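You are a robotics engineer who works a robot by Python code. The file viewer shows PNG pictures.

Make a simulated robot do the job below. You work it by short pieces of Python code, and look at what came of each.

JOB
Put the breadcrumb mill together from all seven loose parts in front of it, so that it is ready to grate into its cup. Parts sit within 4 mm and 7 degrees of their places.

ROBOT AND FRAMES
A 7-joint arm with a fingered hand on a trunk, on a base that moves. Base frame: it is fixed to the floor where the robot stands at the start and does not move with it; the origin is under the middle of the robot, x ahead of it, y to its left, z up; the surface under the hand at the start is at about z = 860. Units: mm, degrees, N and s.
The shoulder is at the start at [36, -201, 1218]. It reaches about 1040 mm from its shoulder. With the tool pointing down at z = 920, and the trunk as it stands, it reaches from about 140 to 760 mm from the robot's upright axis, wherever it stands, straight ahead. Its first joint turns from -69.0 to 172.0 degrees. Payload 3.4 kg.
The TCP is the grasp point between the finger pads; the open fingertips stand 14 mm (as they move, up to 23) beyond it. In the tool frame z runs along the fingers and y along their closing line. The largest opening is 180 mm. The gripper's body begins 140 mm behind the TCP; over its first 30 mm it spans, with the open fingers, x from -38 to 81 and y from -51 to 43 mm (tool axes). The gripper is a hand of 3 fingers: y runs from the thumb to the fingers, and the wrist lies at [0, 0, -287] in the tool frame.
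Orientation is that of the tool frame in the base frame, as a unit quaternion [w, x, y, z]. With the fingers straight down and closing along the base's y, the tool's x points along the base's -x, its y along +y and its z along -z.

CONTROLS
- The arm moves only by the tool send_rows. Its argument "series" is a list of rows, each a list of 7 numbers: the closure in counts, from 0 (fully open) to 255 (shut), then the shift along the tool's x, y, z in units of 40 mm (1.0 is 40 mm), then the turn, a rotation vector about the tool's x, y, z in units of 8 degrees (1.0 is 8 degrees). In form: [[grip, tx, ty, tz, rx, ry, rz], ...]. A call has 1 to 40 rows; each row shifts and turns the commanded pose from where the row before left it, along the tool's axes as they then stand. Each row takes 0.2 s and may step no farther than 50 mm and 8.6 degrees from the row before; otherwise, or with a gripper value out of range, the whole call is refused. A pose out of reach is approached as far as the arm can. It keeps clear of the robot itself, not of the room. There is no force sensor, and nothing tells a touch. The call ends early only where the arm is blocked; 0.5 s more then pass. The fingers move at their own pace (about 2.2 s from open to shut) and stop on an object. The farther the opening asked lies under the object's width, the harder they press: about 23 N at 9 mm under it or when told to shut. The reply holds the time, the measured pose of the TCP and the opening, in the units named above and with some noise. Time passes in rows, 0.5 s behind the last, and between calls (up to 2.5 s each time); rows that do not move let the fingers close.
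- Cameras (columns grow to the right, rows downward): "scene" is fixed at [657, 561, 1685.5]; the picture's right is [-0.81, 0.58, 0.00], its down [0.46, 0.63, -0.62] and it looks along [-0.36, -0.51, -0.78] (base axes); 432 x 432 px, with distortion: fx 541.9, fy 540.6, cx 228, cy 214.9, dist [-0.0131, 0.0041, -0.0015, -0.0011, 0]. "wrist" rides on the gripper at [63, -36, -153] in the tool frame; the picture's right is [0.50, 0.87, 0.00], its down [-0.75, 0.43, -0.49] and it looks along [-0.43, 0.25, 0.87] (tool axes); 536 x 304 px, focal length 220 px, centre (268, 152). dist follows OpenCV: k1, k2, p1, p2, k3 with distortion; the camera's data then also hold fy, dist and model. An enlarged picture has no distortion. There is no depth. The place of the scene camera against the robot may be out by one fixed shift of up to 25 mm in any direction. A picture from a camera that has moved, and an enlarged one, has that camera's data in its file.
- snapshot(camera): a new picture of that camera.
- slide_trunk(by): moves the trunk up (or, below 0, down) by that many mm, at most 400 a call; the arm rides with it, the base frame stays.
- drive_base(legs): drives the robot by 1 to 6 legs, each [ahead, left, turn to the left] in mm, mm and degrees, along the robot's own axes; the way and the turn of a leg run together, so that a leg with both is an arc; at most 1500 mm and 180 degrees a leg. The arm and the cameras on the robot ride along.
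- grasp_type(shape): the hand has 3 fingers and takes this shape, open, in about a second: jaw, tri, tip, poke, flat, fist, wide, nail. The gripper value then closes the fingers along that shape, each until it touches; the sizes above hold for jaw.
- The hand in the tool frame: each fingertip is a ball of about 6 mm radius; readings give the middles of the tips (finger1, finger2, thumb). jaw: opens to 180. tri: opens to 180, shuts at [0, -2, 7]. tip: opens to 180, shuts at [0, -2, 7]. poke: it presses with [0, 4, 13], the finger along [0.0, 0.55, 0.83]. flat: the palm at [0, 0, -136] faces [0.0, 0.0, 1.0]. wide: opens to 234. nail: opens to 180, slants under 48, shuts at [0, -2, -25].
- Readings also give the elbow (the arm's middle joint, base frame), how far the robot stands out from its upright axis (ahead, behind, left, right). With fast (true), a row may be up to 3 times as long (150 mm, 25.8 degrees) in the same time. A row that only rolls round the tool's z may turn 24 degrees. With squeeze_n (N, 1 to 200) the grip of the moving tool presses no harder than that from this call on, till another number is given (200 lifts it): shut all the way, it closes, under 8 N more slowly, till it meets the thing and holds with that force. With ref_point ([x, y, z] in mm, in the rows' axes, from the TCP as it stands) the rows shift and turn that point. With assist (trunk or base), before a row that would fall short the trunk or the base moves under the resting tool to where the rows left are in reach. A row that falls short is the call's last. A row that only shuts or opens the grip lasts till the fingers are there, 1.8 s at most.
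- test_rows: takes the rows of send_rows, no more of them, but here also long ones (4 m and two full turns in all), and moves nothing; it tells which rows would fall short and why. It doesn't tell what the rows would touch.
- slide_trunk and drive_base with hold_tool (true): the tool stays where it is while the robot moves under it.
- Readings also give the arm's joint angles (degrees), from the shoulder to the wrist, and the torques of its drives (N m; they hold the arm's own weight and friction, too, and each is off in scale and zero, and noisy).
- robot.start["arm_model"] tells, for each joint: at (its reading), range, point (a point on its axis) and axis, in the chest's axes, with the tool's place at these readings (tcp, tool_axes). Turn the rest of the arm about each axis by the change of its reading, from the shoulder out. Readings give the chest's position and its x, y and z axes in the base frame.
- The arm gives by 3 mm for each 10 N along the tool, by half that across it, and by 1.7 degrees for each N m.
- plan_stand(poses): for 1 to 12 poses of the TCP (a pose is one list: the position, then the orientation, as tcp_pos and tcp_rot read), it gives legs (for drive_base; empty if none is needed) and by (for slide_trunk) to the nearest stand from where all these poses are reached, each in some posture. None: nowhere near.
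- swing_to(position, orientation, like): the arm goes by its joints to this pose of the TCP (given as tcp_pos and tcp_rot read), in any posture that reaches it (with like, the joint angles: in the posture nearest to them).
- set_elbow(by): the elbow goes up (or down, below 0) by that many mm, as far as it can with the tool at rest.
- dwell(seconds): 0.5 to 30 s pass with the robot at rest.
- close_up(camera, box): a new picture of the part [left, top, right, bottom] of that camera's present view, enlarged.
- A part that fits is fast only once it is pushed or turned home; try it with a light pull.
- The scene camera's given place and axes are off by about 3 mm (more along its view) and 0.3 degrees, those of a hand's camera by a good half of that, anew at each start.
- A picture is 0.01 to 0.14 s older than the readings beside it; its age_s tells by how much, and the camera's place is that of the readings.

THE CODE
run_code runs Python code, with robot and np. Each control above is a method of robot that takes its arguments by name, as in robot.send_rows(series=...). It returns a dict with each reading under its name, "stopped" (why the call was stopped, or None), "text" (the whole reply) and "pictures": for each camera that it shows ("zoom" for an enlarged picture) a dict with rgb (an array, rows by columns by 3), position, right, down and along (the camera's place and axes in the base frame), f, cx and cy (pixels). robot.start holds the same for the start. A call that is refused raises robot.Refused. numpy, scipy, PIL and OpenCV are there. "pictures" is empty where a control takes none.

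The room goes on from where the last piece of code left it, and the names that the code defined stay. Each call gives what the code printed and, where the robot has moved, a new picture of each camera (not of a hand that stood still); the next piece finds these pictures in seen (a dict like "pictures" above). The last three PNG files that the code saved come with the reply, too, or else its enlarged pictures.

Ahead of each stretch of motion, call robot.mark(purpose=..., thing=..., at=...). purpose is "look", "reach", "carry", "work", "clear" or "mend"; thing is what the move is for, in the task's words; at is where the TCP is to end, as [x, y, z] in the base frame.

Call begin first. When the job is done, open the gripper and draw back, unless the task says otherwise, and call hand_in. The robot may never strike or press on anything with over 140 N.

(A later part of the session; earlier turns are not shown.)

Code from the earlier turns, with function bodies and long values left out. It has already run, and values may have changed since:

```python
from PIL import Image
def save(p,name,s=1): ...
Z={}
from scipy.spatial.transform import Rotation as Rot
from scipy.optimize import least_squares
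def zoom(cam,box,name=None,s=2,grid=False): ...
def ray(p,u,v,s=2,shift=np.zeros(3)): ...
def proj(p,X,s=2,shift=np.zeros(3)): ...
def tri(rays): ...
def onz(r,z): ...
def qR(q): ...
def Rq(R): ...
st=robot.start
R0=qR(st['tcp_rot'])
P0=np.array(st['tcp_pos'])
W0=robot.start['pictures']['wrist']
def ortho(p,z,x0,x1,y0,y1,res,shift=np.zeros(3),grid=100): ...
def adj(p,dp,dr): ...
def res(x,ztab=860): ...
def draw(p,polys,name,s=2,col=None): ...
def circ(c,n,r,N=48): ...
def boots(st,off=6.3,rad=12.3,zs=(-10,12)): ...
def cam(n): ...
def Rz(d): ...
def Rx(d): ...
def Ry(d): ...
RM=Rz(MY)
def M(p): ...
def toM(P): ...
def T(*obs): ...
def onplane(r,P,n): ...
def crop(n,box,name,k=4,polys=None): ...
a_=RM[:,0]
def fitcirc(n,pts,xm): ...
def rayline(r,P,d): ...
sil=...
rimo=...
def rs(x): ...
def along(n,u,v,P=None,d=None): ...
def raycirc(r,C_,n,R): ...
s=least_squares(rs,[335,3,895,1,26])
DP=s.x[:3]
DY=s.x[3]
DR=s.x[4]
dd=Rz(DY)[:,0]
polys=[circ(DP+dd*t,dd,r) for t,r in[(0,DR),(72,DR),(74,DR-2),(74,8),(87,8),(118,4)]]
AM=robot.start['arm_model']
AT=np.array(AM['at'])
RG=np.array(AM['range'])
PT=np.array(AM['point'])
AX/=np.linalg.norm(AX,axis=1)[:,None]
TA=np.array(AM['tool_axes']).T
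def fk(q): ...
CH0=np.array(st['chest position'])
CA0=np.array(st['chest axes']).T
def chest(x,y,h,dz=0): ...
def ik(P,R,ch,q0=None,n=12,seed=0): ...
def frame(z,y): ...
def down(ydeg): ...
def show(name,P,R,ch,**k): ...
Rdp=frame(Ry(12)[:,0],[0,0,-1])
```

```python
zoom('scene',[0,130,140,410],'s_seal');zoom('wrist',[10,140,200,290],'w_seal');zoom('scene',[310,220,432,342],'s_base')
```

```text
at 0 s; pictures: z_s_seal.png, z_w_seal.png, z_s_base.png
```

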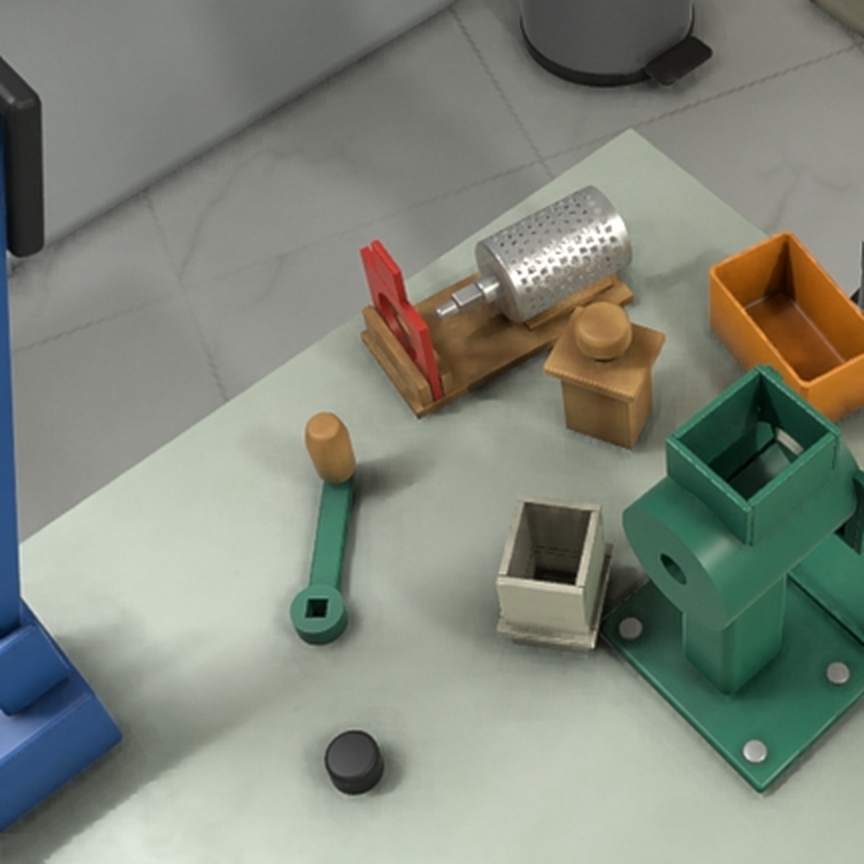

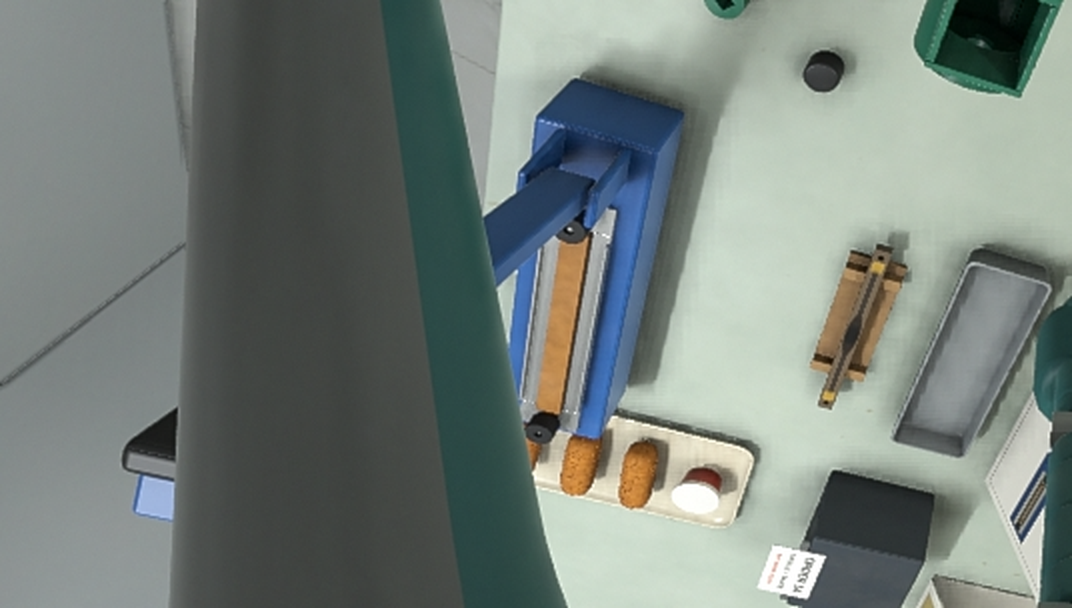

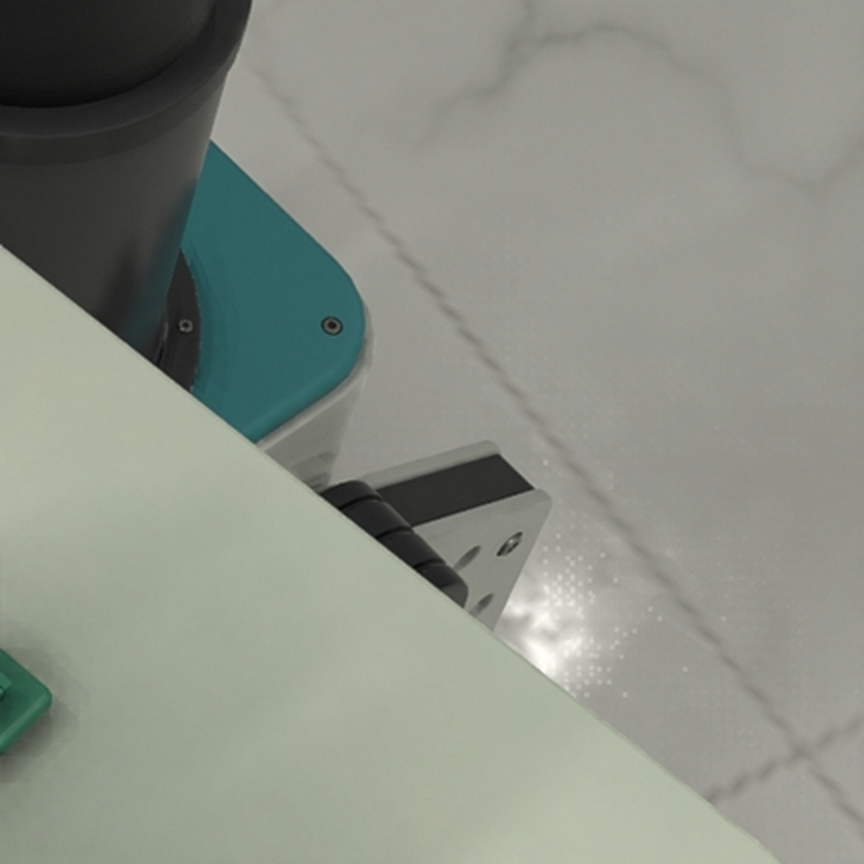

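```python
nrm=Rz(8.4)[:,1]
for uv in[(150,500),(135,455),(575,175)]: print('lever',onplane(ray(cam('w_seal'),*uv),[730,75,0],nrm))
print('lever s',onplane(ray(cam('s_seal'),20,85),[730,75,0],nrm),onplane(ray(cam('s_seal'),28,250),[730,75,0],nrm))
print('table corner',onz(ray(cam('s_seal'),631,129),860),onz(ray(cam('s_seal'),22,543),860))
from scipy.spatial.transform import Slerp
class S: pass
S.P=P0.copy();S.R=R0.copy();S.g=0;S.last=st
def upd(r,sync=False):
    S.last=r;S.mP=np.array(r['tcp_pos']);S.mR=qR(r['tcp_rot'])
    if sync: S.P=S.mP.copy();S.R=S.mR.copy()
def rep(r):
    print('t',r['time'],'stop',r['stopped'],'tcp',r['tcp_pos'],'err',(S.mP-S.P).round(1),np.degrees(Rot.from_matrix(S.mR@S.R.T).as_rotvec()).round(2),'w',r['width'],'\n  tips',r['fingertips'],'\n  q',r['joint angles'],'elb',r['elbow'],'tq',r['joint torques'])
def path(wps,v=40,w=7.5,blend=0.0,ease=True,g0=None):
    """wps: (P,R,grip[,v]); returns absolute poses, one per row"""
    Ps=[S.P];Rs=[S.R];gs=[S.g if g0 is None else g0];ts=[0]
    for wp in wps:
        P=Ps[-1] if wp[0] is None else np.array(wp[0],float);R=Rs[-1] if wp[1] is None else wp[1];g=gs[-1] if wp[2] is None else wp[2]
        vv=wp[3] if len(wp)>3 else v
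        dt=max(np.linalg.norm(P-Ps[-1])/vv,np.degrees(Rot.from_matrix(R@Rs[-1].T).magnitude())/w,1e-3)
        Ps.append(P);Rs.append(R);gs.append(g);ts.append(ts[-1]+dt)
    Tt=ts[-1];ra=min(1.5,Tt/2) if ease else 0
    n=max(1,int(np.ceil(Tt+ra-1e-6)));tt=np.arange(1,n+1)*(Tt+ra)/n
    if ra>0: u=np.where(tt<ra,tt**2/(2*ra),np.where(tt>Tt,Tt-(Tt+ra-tt)**2/(2*ra),tt-ra/2))
    else: u=tt
    u=np.clip(u,0,Tt);Ps=np.array(Ps);sl=Slerp(ts,Rot.from_matrix(np.array(Rs)));out=[]
    for x in u:
        b=min(blend,x,Tt-x);xs=x+np.linspace(-b,b,9)
        P=np.array([np.interp(xs,ts,Ps[:,i]).mean() for i in range(3)])
        out.append((P,sl(np.clip(xs,0,Tt)).mean().as_matrix(),float(np.interp(x,ts,gs))))
    return out
def rows(poses):
    P,R=S.P,S.R;out=[]
    for p,r,g in poses:
        out.append([round(g,1)]+[float(a) for a in R.T@(p-P)/40]+[float(a) for a in np.degrees(Rot.from_matrix(R.T@r).as_rotvec())/8]);P,R=p,r
    return out
def go(wps,test=False,kw={},quiet=False,**k):
    poses=path(wps,**k);rw=rows(poses)
    if test:
        print(len(rw),robot.test_rows(series=rw)['text']);return poses
    r=robot.send_rows(series=rw,**kw)
    S.P,S.R,S.g=poses[-1];upd(r)
    if not quiet: rep(r)
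    if r['stopped']: print(r['text']);upd(r,True)
    return r
def grip(g,n=1,**kw):
    r=robot.send_rows(series=[[g,0,0,0,0,0,0]]*n,**kw);S.g=g;upd(r);rep(r);return r
def G(w): return 255*(1-w/180)
Rc=down(86.8);Pc=np.array([285.6,175.8,901])
go([(Pc+[0,0,55],Rc,G(48))],test=True)
robot.mark(purpose='reach',thing='cup',at=list(Pc))
r=go([(Pc+[0,0,55],Rc,G(48))])
print(r['pictures'].keys())
```

```text
lever [ 622.7    59.15 1250.03]
lever [ 594.74   55.03 1251.98]
lever [733.24  75.48 934.49]
lever s [ 610.85   57.41 1229.51] [ 634.25   60.86 1152.89]
table corner [255.99 -87.29 860.  ] [700.75 -23.49 860.  ]
10 every row is in reach
fingertips at the last pose, as now bent (base frame): [[206.0, 229.0, 949.0], [372.0, 219.0, 950.0], [281.0, 80.0, 950.0]]
t 3.5 stop None tcp [286.7, 176.7, 958.7] err [1.1 0.9 2.7] [-0.12 -0.11 -0.01] w 48.0 
  tips [[25.6, 14.7, 7.0], [-26.5, 15.4, 7.9], [-1.1, -29.8, 7.0]] 
  q [107.9, -1.2, -93.8, 126.2, 99.8, -78.3, 39.1] elb [405.4, -162.6, 1316.2] tq [16.94, 1.96, 7.45, -1.52, -0.86, 0.09, 0.04]
dict_keys([])
at 3 s; pictures: scene, wrist
```

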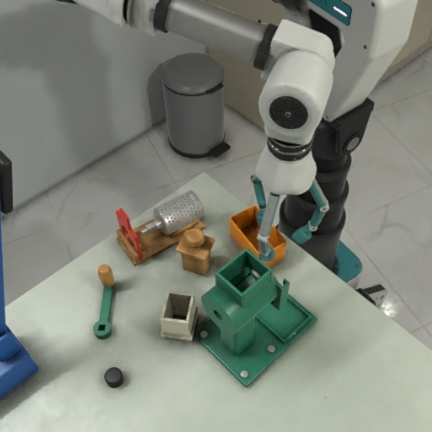

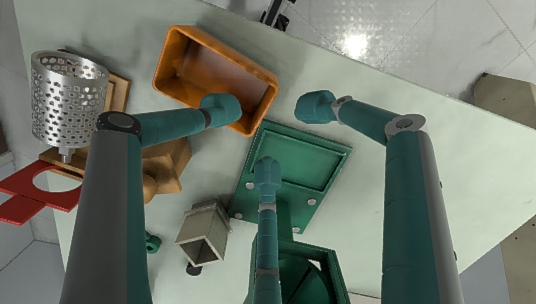

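```python
r=robot.snapshot(camera='wrist');print(r['text'])
zoom('scene',[220,130,360,270],'s_hand1');zoom('wrist',[140,15,360,150],'w1_cup');zoom('wrist',[0,40,200,240],'w1_drum')
print(Z['w1_cup']['position'],S.mP+S.mR@np.array([63,-36,-153]))
```

```text
taken
[ 220.9  144.3 1110.4] [ 221.49  144.6  1111.64]
at 3 s; pictures: z_s_hand1.png, z_w1_cup.png, z_w1_drum.png
```

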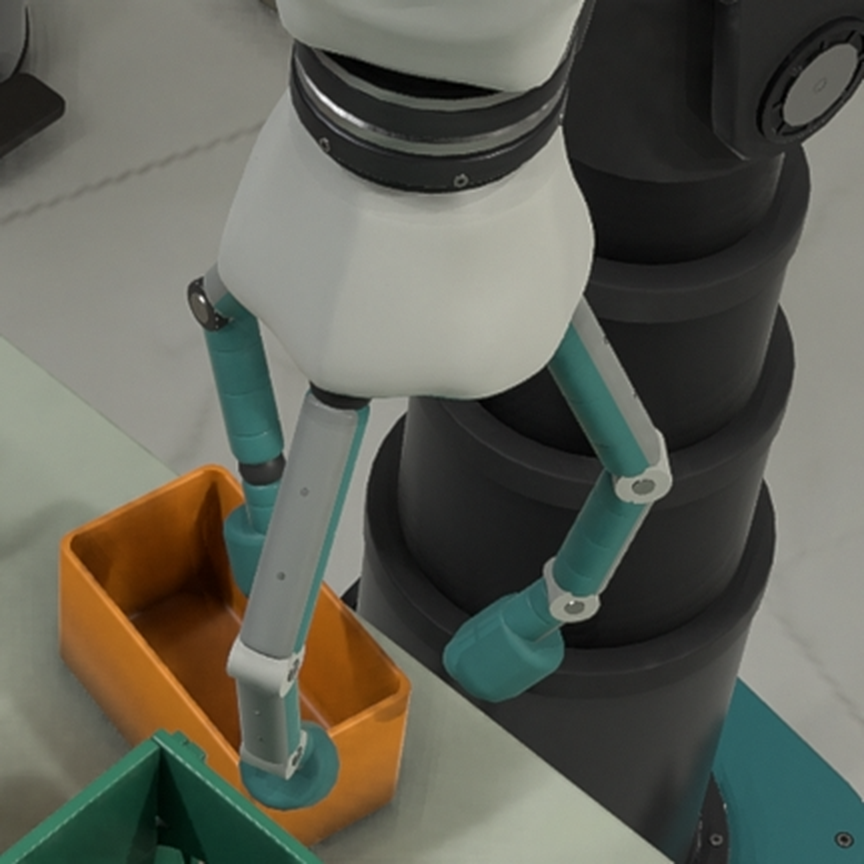

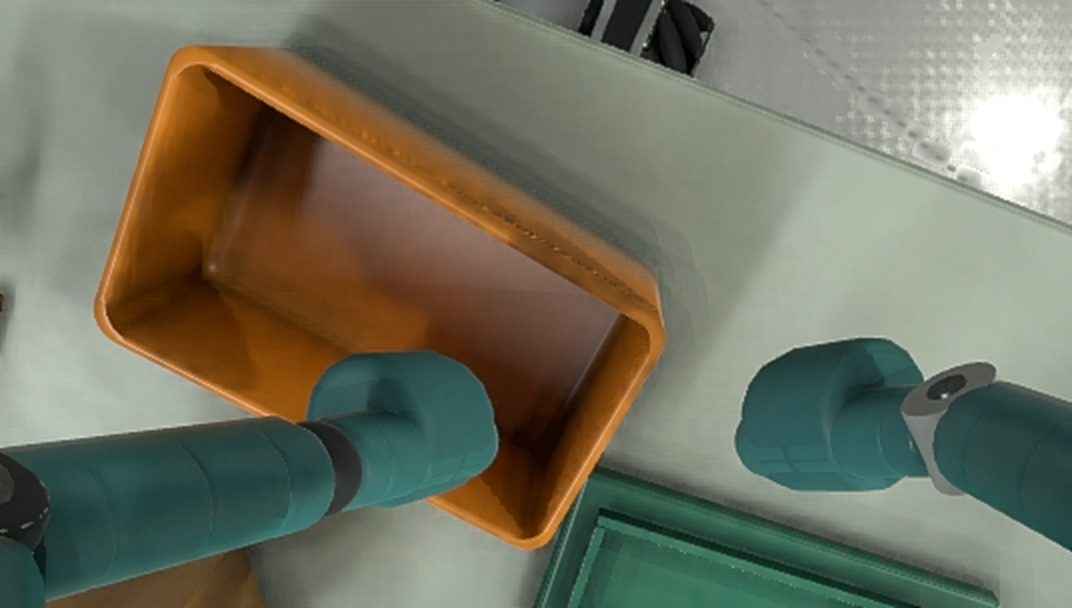

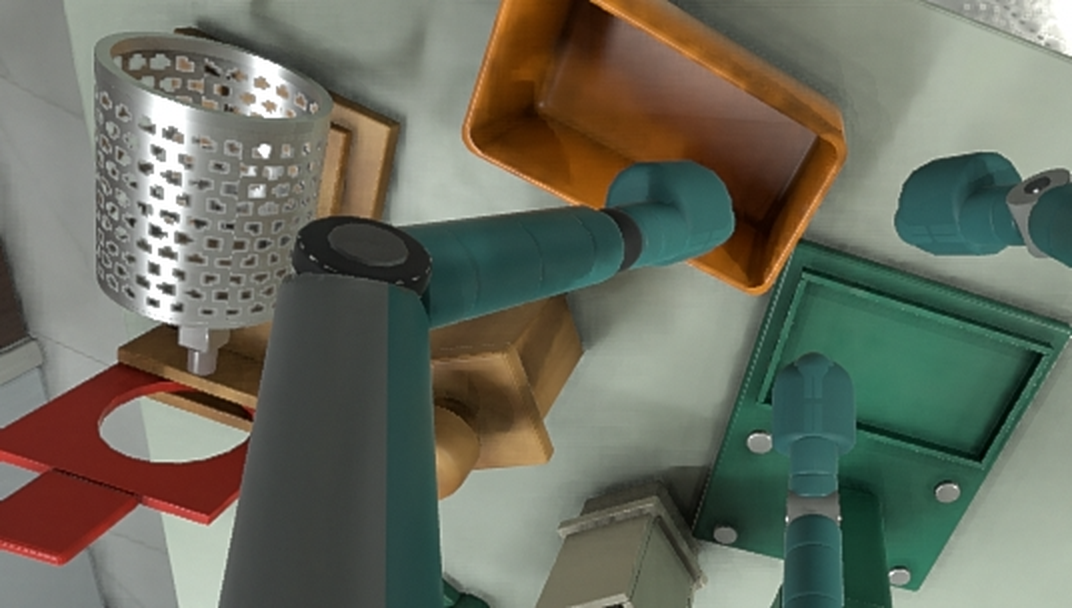

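```python
Pn=Z['w1_cup']['position']-S.mR@np.array([63,-36,-153.])+ (P0+R0@np.array([63,-36,-153.])-W0['position'])*0
print('cam off start',R0.T@(W0['position']-P0),'now',S.mR.T@(Z['w1_cup']['position']-S.mP))
e1=S.mR@np.array([.866,.5,0]);n1=np.cross(S.mR[:,2],e1)
for uv,off in[((642,486),8),((574,606),7),((462,656),0),((570,322),0)]:
    sg=np.sign((np.array([657,561,1685])-S.mP)@n1)
    X=onplane(ray(cam('s_hand1'),*uv),S.mP+n1*sg*off,n1)-S.mP;print(uv,'rho',round(X@e1,1),'z',round(X@S.mR[:,2],1))
def cupm(x):
    cx,cy,yaw,hx,hy,z=x;k=4;pts=[]
    for sx,sy,a0 in[(1,1,0),(-1,1,90),(-1,-1,180),(1,-1,270)]:
        for a in np.radians(np.linspace(a0,a0+90,5)): pts.append([sx*(hx-k)+k*np.cos(a),sy*(hy-k)+k*np.sin(a),z])
    pts.append(pts[0]);return np.array(pts)@Rz(yaw).T+[cx,cy,0]
cm=cupm([283,124,-3.2,28.5,49.5,914])
draw(cam('w1_cup'),[cm],'a.png');draw(cam('s_cup'),[cm],'b.png')
def box(x0,x1,y0,y1,z,f=M): return f(np.array([[x0,y0,z],[x1,y0,z],[x1,y1,z],[x0,y1,z],[x0,y0,z]],float))
draw(cam('w1_drum'),[circ(DP+dd*t,dd,r) for t,r in[(0,26.5),(76,26.5),(117.5,4)]]+[box(-108.85,-43.27,-54.3,54.3,873),M([38,-46,870]),M([-22.1,46.2,870]),M([-22.1,-46,870]),M([38,46.2,870])],'c.png')
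```

```text
cam off start [  61.6   -36.3  -151.85] now [  63.57  -36.33 -151.76]
(642, 486) rho 65.3 z -75.1
(574, 606) rho 55.1 z -25.2
(462, 656) rho 30.0 z 4.9
(570, 322) rho 41.9 z -127.4
at 3 s; pictures: a.png, b.png, c.png
```

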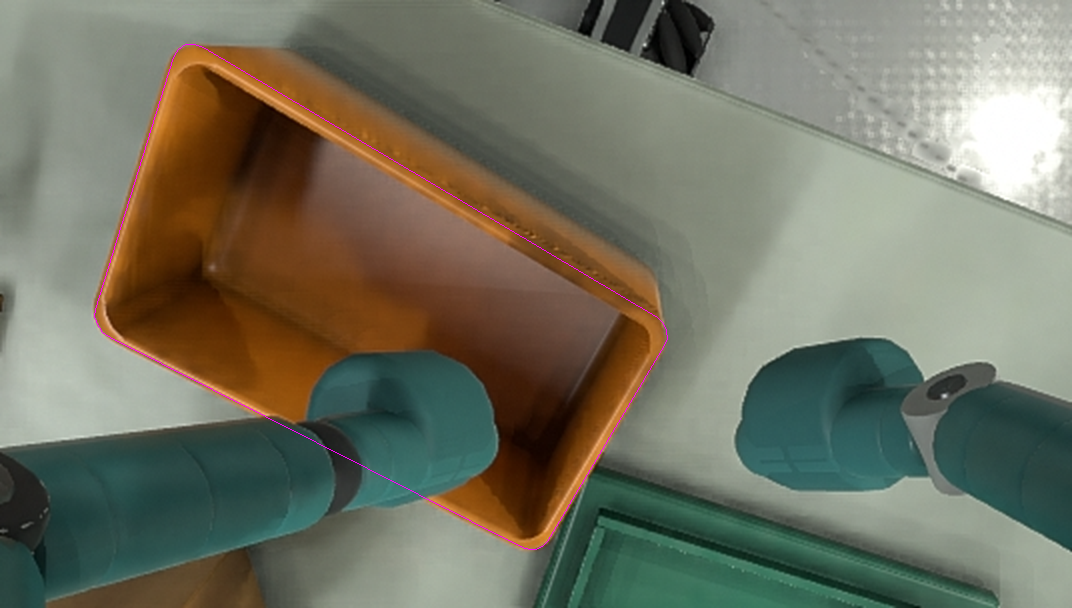

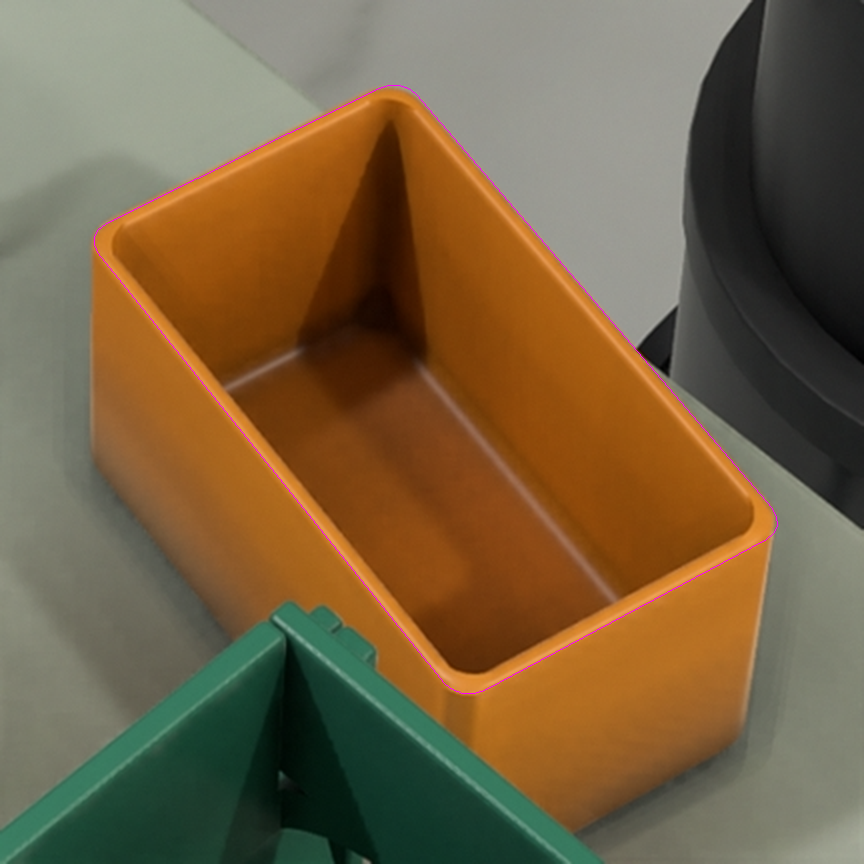

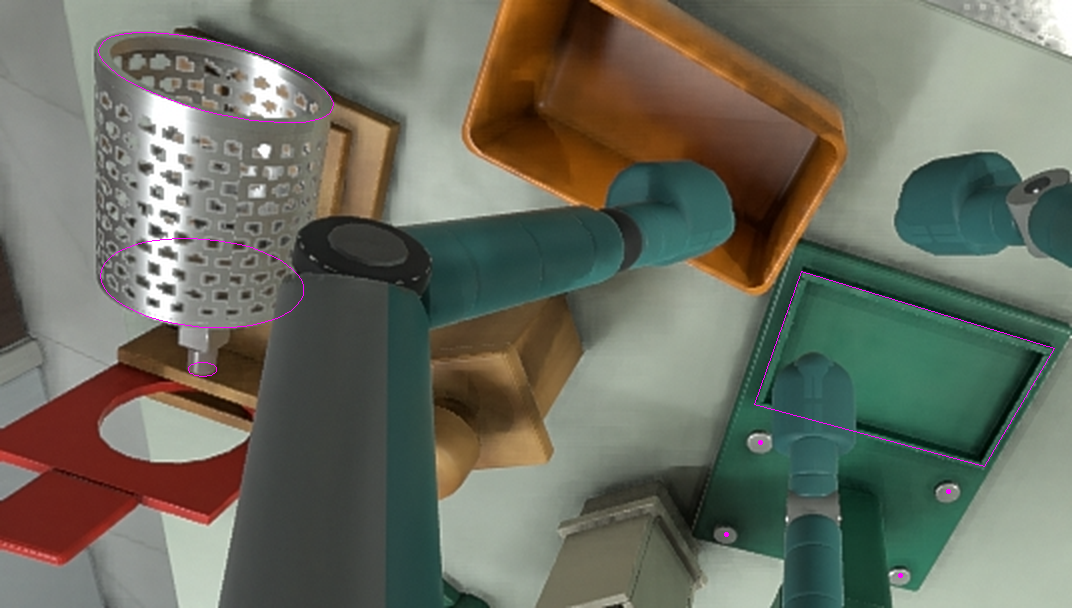

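```python
for i in range(3):
    p=robot.snapshot(camera='wrist')['pictures']['wrist'];print(p['position'],p['along'].round(4)*100)
r=go([(Pc+[0,0,1],None,G(40))],v=30)
r=grip(255)
zoom('wrist',[140,15,360,150],'w2_cup');zoom('scene',[220,190,320,290],'s2_cup')
```

```text
[ 220.9  144.3 1110.4] [ 44.    22.06 -87.04]
[ 220.9  144.3 1110.4] [ 44.    22.06 -87.04]
[ 220.9  144.3 1110.4] [ 44.    22.06 -87.04]
t 4.6 stop None tcp [286.4, 175.9, 903.4] err [0.8 0.1 1.4] [-0.11  0.   -0.01] w 39.5 
  tips [[21.7, 13.2, 7.3], [-21.1, 12.7, 6.4], [0.6, -26.0, 6.1]] 
  q [104.7, -2.5, -100.7, 126.4, 92.9, -74.5, 40.6] elb [415.5, -152.7, 1288.4] tq [16.84, 0.37, 7.93, -0.52, -0.84, 0.08, 0.05]
t 6.4 stop None tcp [286.4, 175.9, 903.1] err [0.8 0.1 1.1] [-0.11  0.   -0.01] w 3.5 
  tips [[3.3, 2.6, 7.1], [-3.8, 2.7, 6.0], [1.0, -6.5, 6.3]] 
  q [104.7, -2.5, -100.7, 126.5, 92.9, -74.5, 40.7] elb [415.5, -152.7, 1288.4] tq [17.01, 1.0, 7.87, -0.98, -0.83, 0.08, 0.03]
at 6 s; pictures: scene, wrist, z_w2_cup.png, z_s2_cup.png
```

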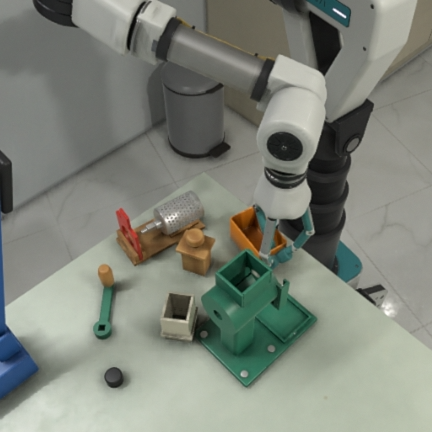

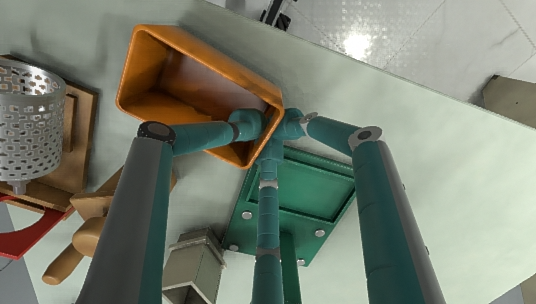

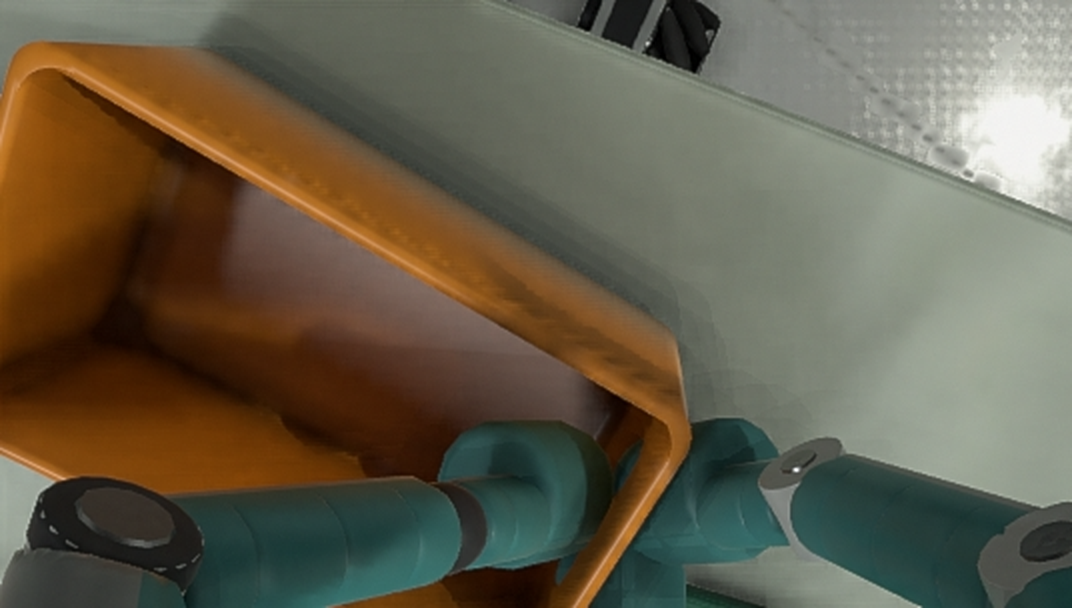

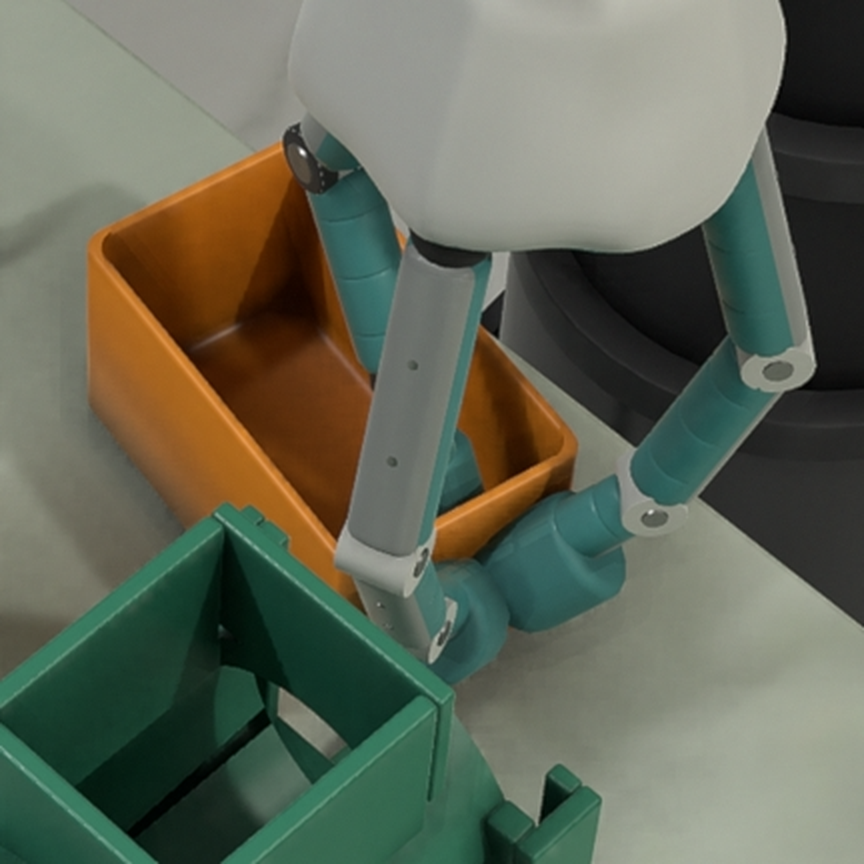

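```python
def intool(P): return (np.asarray(P)-S.mP)@S.mR
def fromtool(p): return np.asarray(p)@S.mR.T+S.mP
cup_t=intool(cm);cupb_t=intool(cupm([283,124,-3.2,28.5,49.5,860]))
robot.mark(purpose='carry',thing='cup',at=list(M([-76,51.5,908])))
r=go([(Pc+[-3,0,28],None,255)],v=20)
zoom('wrist',[100,5,360,190],'w2_cup');zoom('scene',[220,180,320,280],'s2_cup')
draw(cam('w2_cup'),[fromtool(cup_t),fromtool(cupb_t)],'a.png');draw(cam('s2_cup'),[fromtool(cup_t),fromtool(cupb_t)],'b.png')
import os
def only(*names):
    for n in names: Image.open(n).save(n)
```

```text
t 7.5 stop None tcp [284.1, 176.6, 931.2] err [1.5 0.8 2.2] [-0.12 -0.11 -0.01] w 3.5 
  tips [[3.3, 2.6, 7.1], [-3.8, 2.7, 6.0], [0.6, -5.6, 6.3]] 
  q [106.6, -1.9, -97.0, 126.7, 96.5, -76.3, 40.3] elb [407.8, -157.5, 1301.9] tq [17.67, 1.02, 9.18, -1.52, -0.64, -0.09, -0.04]
at 8 s; pictures: scene, wrist, z_s2_cup.png, a.png, b.png
```

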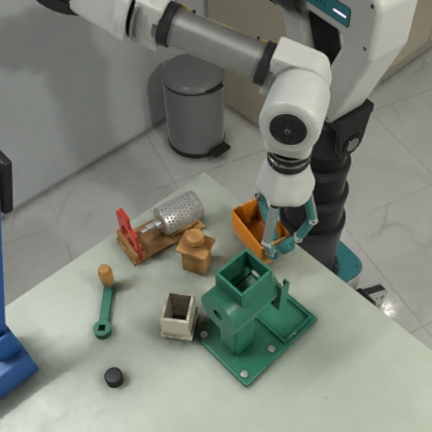

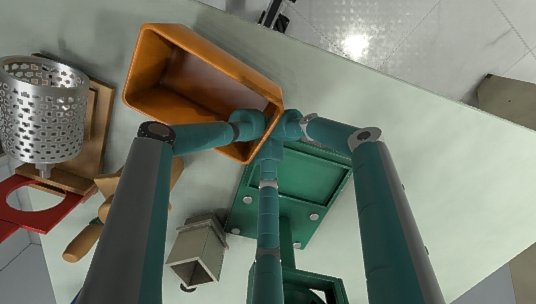

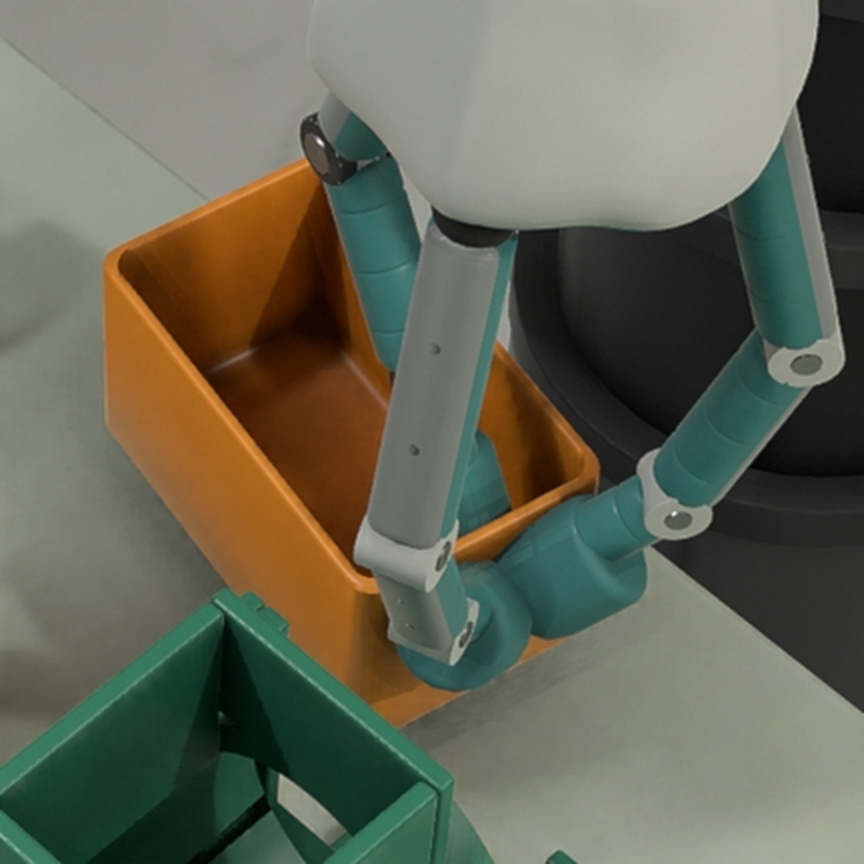

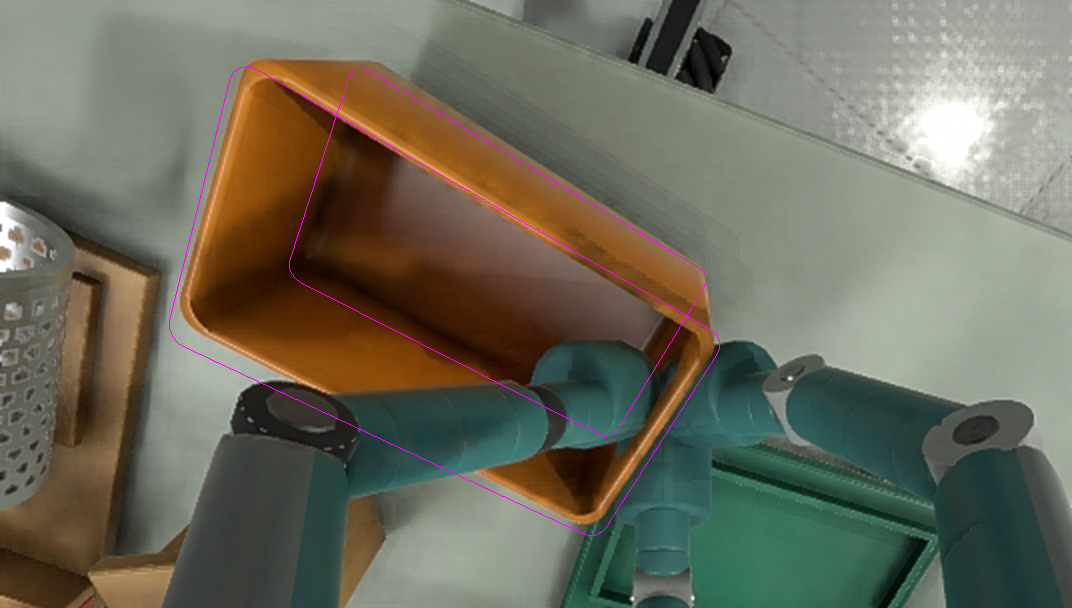

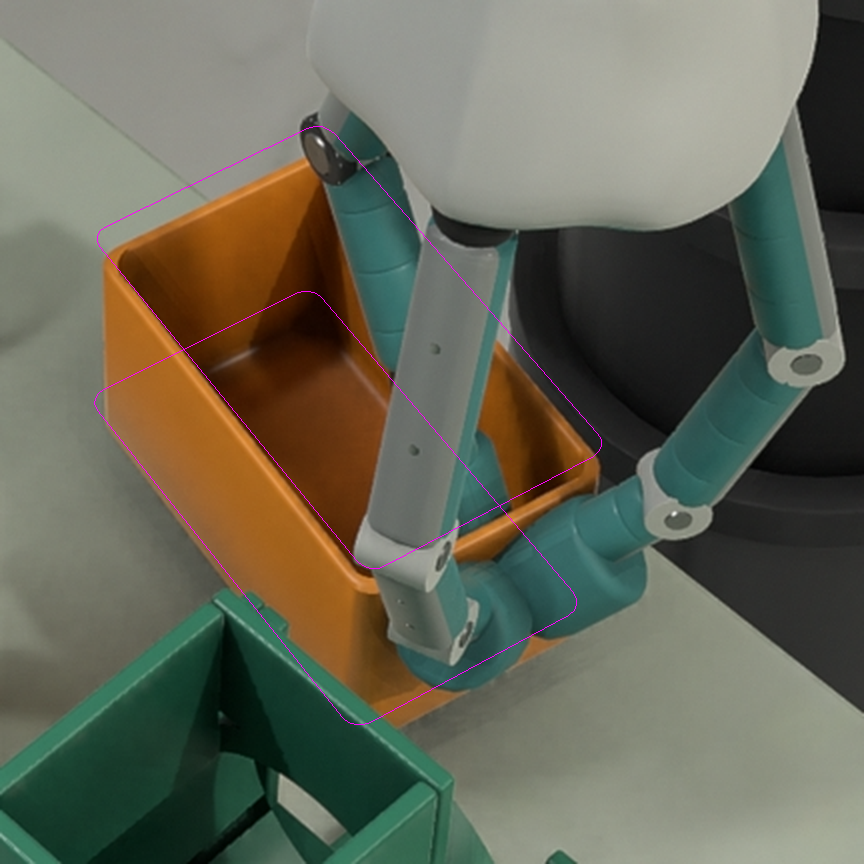

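```python
def pdist(p,poly,uv):
    Q=proj(p,poly,2);uv=np.array(uv,float)
    if len(Q)==1: return None
    A=Q[:-1];B=Q[1:];D=B-A;t=np.clip(((uv-A)*D).sum(1)/((D*D).sum(1)+1e-12),0,1);N=A+t[:,None]*D
    d=np.linalg.norm(N-uv,axis=1);i=d.argmin();e=uv-N[i];sg=np.sign(D[i,0]*e[1]-D[i,1]*e[0])
    return sg*d[i]*((poly[i]-p['position'])@p['along'])/(2*p['f'])
def fitpose(model,obs,P,R,prior=(30,30),verbose=True):
    """model: dict of polylines (local). obs: (view,key,[(u,v),..])"""
    def pose(x): return P+x[:3],Rot.from_rotvec(np.radians(x[3:])).as_matrix()@R
    cams={o[0]:cam(o[0]) for o in obs}
    def f(x):
        p,r=pose(x);out=[]
        for n,k,uvs in obs:
            W=np.atleast_2d(model[k])@r.T+p;c=cams[n]
            for uv in uvs:
                if len(W)==1: out+=list((proj(c,W[0],2)-uv)*((W[0]-c['position'])@c['along'])/(2*c['f']))
                else: out.append(pdist(c,W,uv))
        return np.r_[np.array(out)/0.3,x[:3]/prior[0],x[3:]/prior[1]]
    s=least_squares(f,np.zeros(6),diff_step=None,x_scale=1.0,loss='soft_l1')
    if verbose: print('dx',s.x.round(2),'res',(s.fun[:-6]*0.3).round(1),'sd',np.sqrt(np.diag(np.linalg.inv(s.jac.T@s.jac))).round(2))
    return pose(s.x)
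CUP={'rim':cupm([0,0,0,28.3,49.3,53.5]),'bot':cupm([0,0,0,28.3,49.3,0])}
obs=[('w2_cup','rim',[(240,78),(184,290),(225,343),(320,391),(500,483),(565,518),(615,498),(703,360)]),('s2_cup','rim',[(125,243),(295,163),(520,365),(590,447)]),('s2_cup','bot',[(112,440),(225,585),(420,718),(555,648)]),('w2_cup','bot',[(400,76),(550,172),(690,258)])]
cp,cr=fitpose(CUP,obs,np.array([281,124,881.]),Rz(-3.2));print(cp,Rot.from_matrix(cr).as_euler('xyz',degrees=True))
def place(model,P,R): return [np.atleast_2d(v)@R.T+P for v in model.values()]
zoom('wrist',[100,5,360,190],'w2b_cup')
draw(cam('w2b_cup'),place(CUP,cp,cr),'a.png');draw(cam('s2_cup'),place(CUP,cp,cr),'b.png')
print(Z['w2b_cup']['position'],Z['w2_cup']['position'])
```

```text
dx [-1.11  2.7   1.54  3.02  1.57 -0.58] res [ 1.9  2.2  0.4  0.1 -0.1  0.2  0.2 -0.4 -0.  -1.   0.3 -0.1 -0.2  0.6  0.9  1.7  0.4 -0.2  0.2] sd [0.24 0.35 0.28 0.5  0.49 0.25]
[279.89 126.7  882.54] [ 2.92  1.75 -3.74]
[ 218.9  142.9 1084.7] [ 218.9  142.9 1084.7]
at 8 s; pictures: z_w2b_cup.png, a.png, b.png
```

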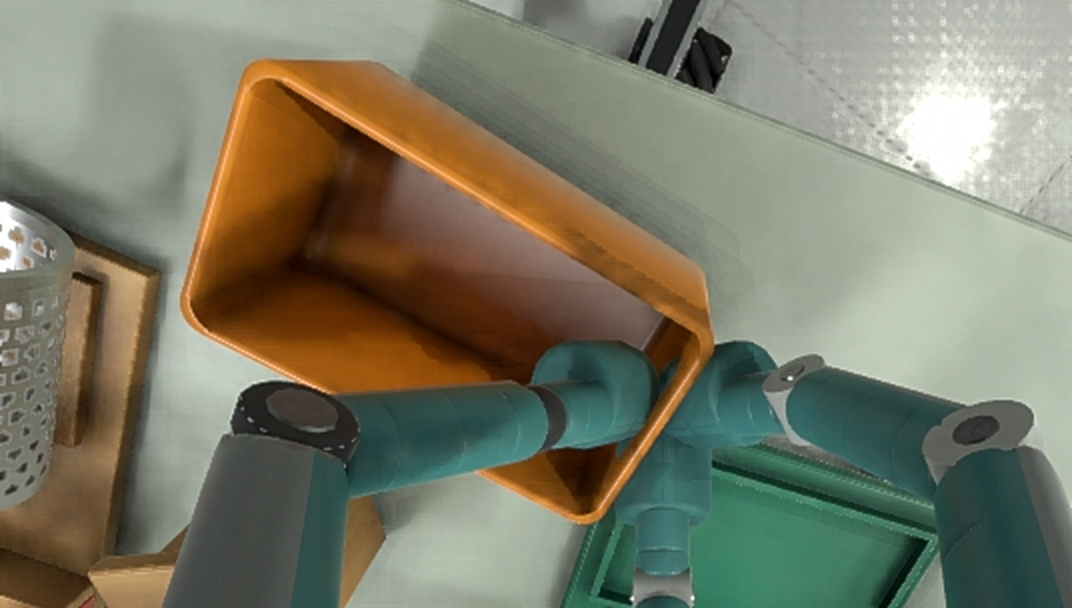

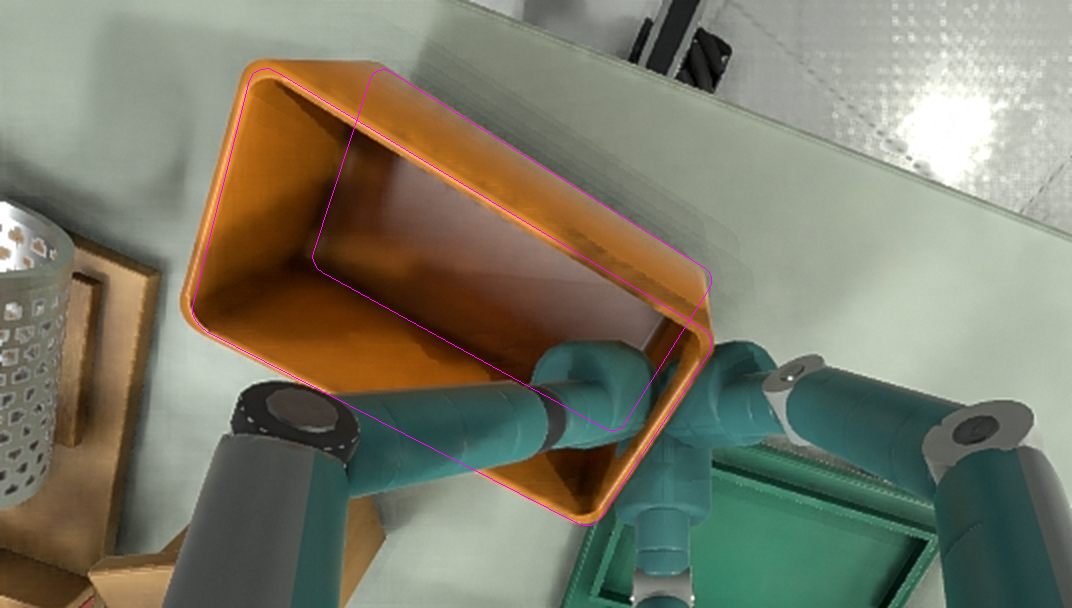

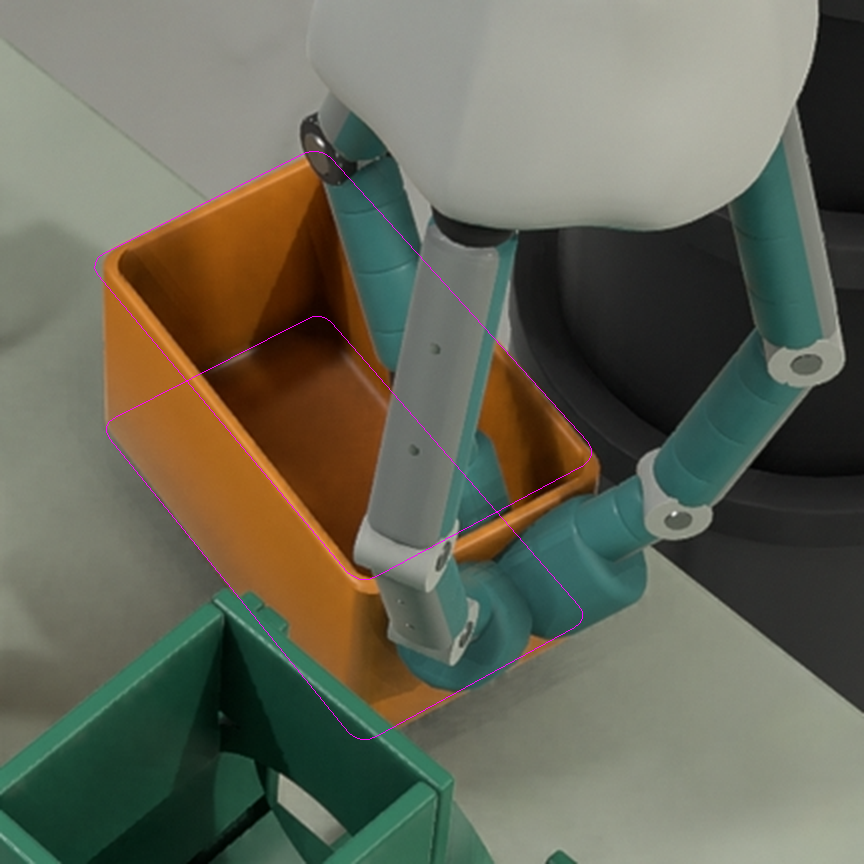

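```python
cpt=intool(cp);crt=S.mR.T@cr
def tool_for(Pobj,Robj,pt,rt):
    R=Robj@rt.T;return Pobj-R@pt,R
Pt,Rt=tool_for(M([-76,0,882]),RM@Rx(0.7)@Ry(0.8),cpt,crt)
bias=np.array([1.1,0.6,1.6])
print(toM(Pt),Rot.from_matrix(Rt@down(98.4).T).as_rotvec(degrees=True))
Pt=Pt-bias
r=go([(M([-135,20,940]),Rt,255),(M([-122,toM(Pt)[1],940]),Rt,255),(Pt,Rt,255,25)],v=35,blend=0.6)
zoom('wrist',[100,5,360,190],'w3_cup');zoom('scene',[240,255,340,355],'s3_cup')
TR=[box(-108.85,-43.27,-54.3,54.3,873),box(-105.85,-46.27,-51.3,51.3,873)]
BOLT=[M([38,-46,870]),M([-22.1,46.2,870]),M([-22.1,-46,870]),M([38,46.2,870])]
pl=place(CUP,fromtool(cpt),S.mR@crt)
draw(cam('w3_cup'),pl+TR+BOLT,'a.png');draw(cam('s3_cup'),pl+TR+BOLT,'b.png')
```

```text
[-75.9   51.92 928.69] [-2.15 -1.39  0.59]
t 10.2 stop None tcp [333.1, 296.3, 928.8] err [1.  0.8 1.7] [-0.15 -0.05 -0.16] w 3.5 
  tips [[3.3, 2.6, 7.1], [-3.8, 2.7, 6.0], [0.6, -5.6, 6.3]] 
  q [106.3, -18.4, -95.8, 98.9, 100.3, -81.3, 16.9] elb [384.4, -49.0, 1280.3] tq [17.77, 2.77, 8.55, -1.79, -0.87, 0.06, 0.0]
at 10 s; pictures: scene, wrist, z_s3_cup.png, a.png, b.png
```

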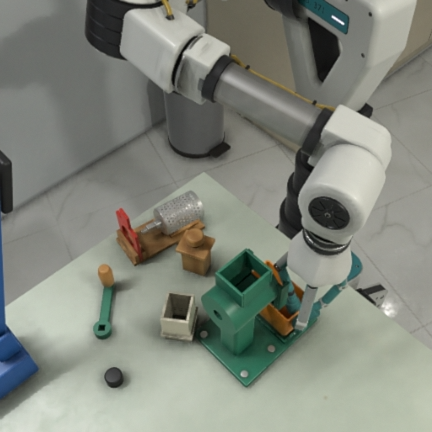

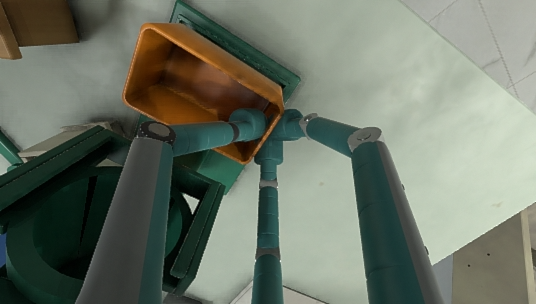

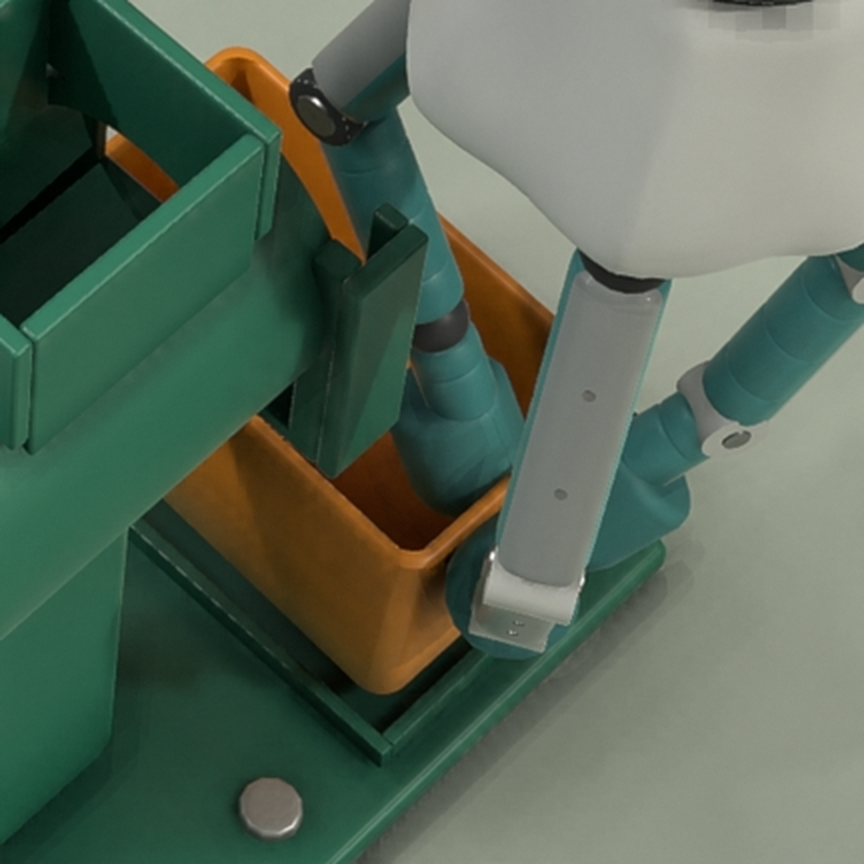

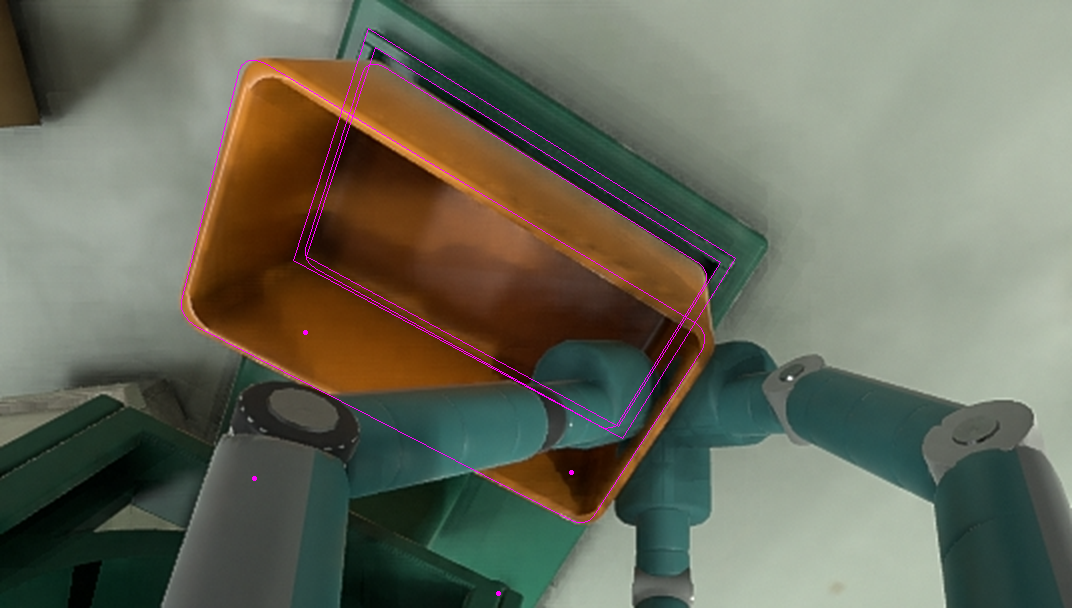

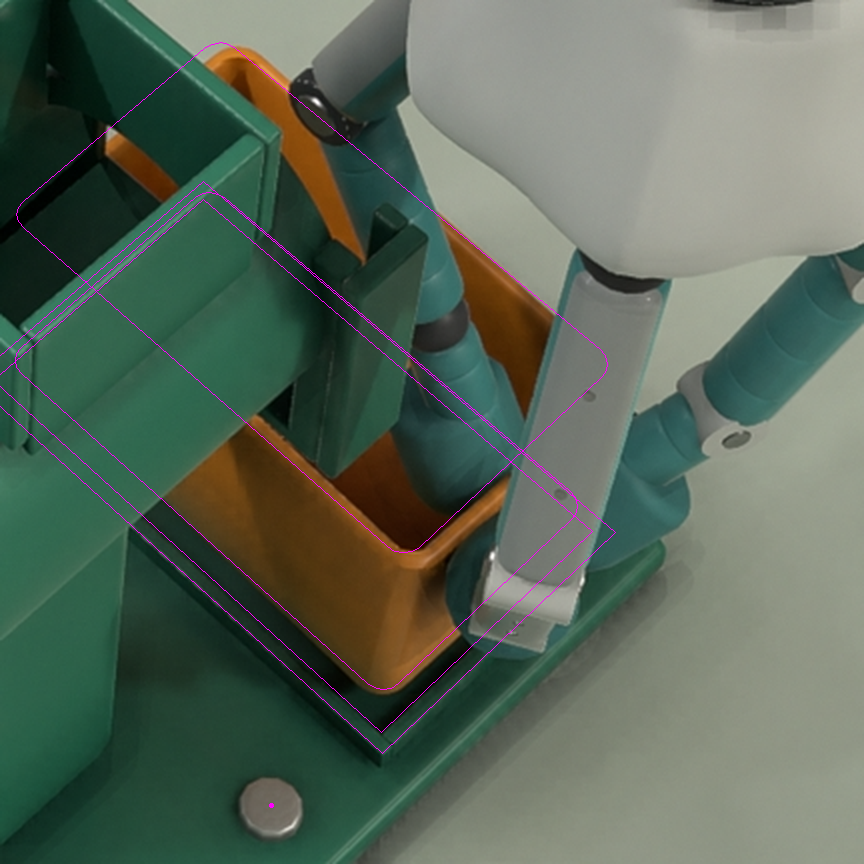

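```python
print('cam off',S.mR.T@(Z['w3_cup']['position']-S.mP))
r=go([(S.P+RM@[0,-0.5,-15.5],None,255)],v=8)
zoom('scene',[240,255,340,355],'s3_cup')
seat=place(CUP,M([-76,0,866]),RM)
draw(cam('s3_cup'),seat+TR,'b.png')
zoom('wrist',[100,5,360,190],'w3_cup');draw(cam('w3_cup'),seat+TR,'a.png')
print('cam off',S.mR.T@(Z['w3_cup']['position']-S.mP))
```

```text
cam off [  62.05  -35.65 -153.08]
t 11.0 stop None tcp [333.5, 296.2, 916.2] err [1.4 1.2 4.6] [-0.16  0.07 -0.16] w 3.5 
  tips [[3.3, 2.6, 7.1], [-3.8, 2.7, 6.0], [0.6, -5.6, 6.3]] 
  q [105.4, -18.5, -97.0, 99.1, 99.2, -80.5, 17.1] elb [384.8, -49.1, 1273.4] tq [15.09, 0.89, 6.64, -1.96, -0.4, 0.15, 0.01]
cam off [  64.35  -37.2  -151.92]
at 11 s; pictures: scene, wrist, b.png, z_w3_cup.png, a.png
```

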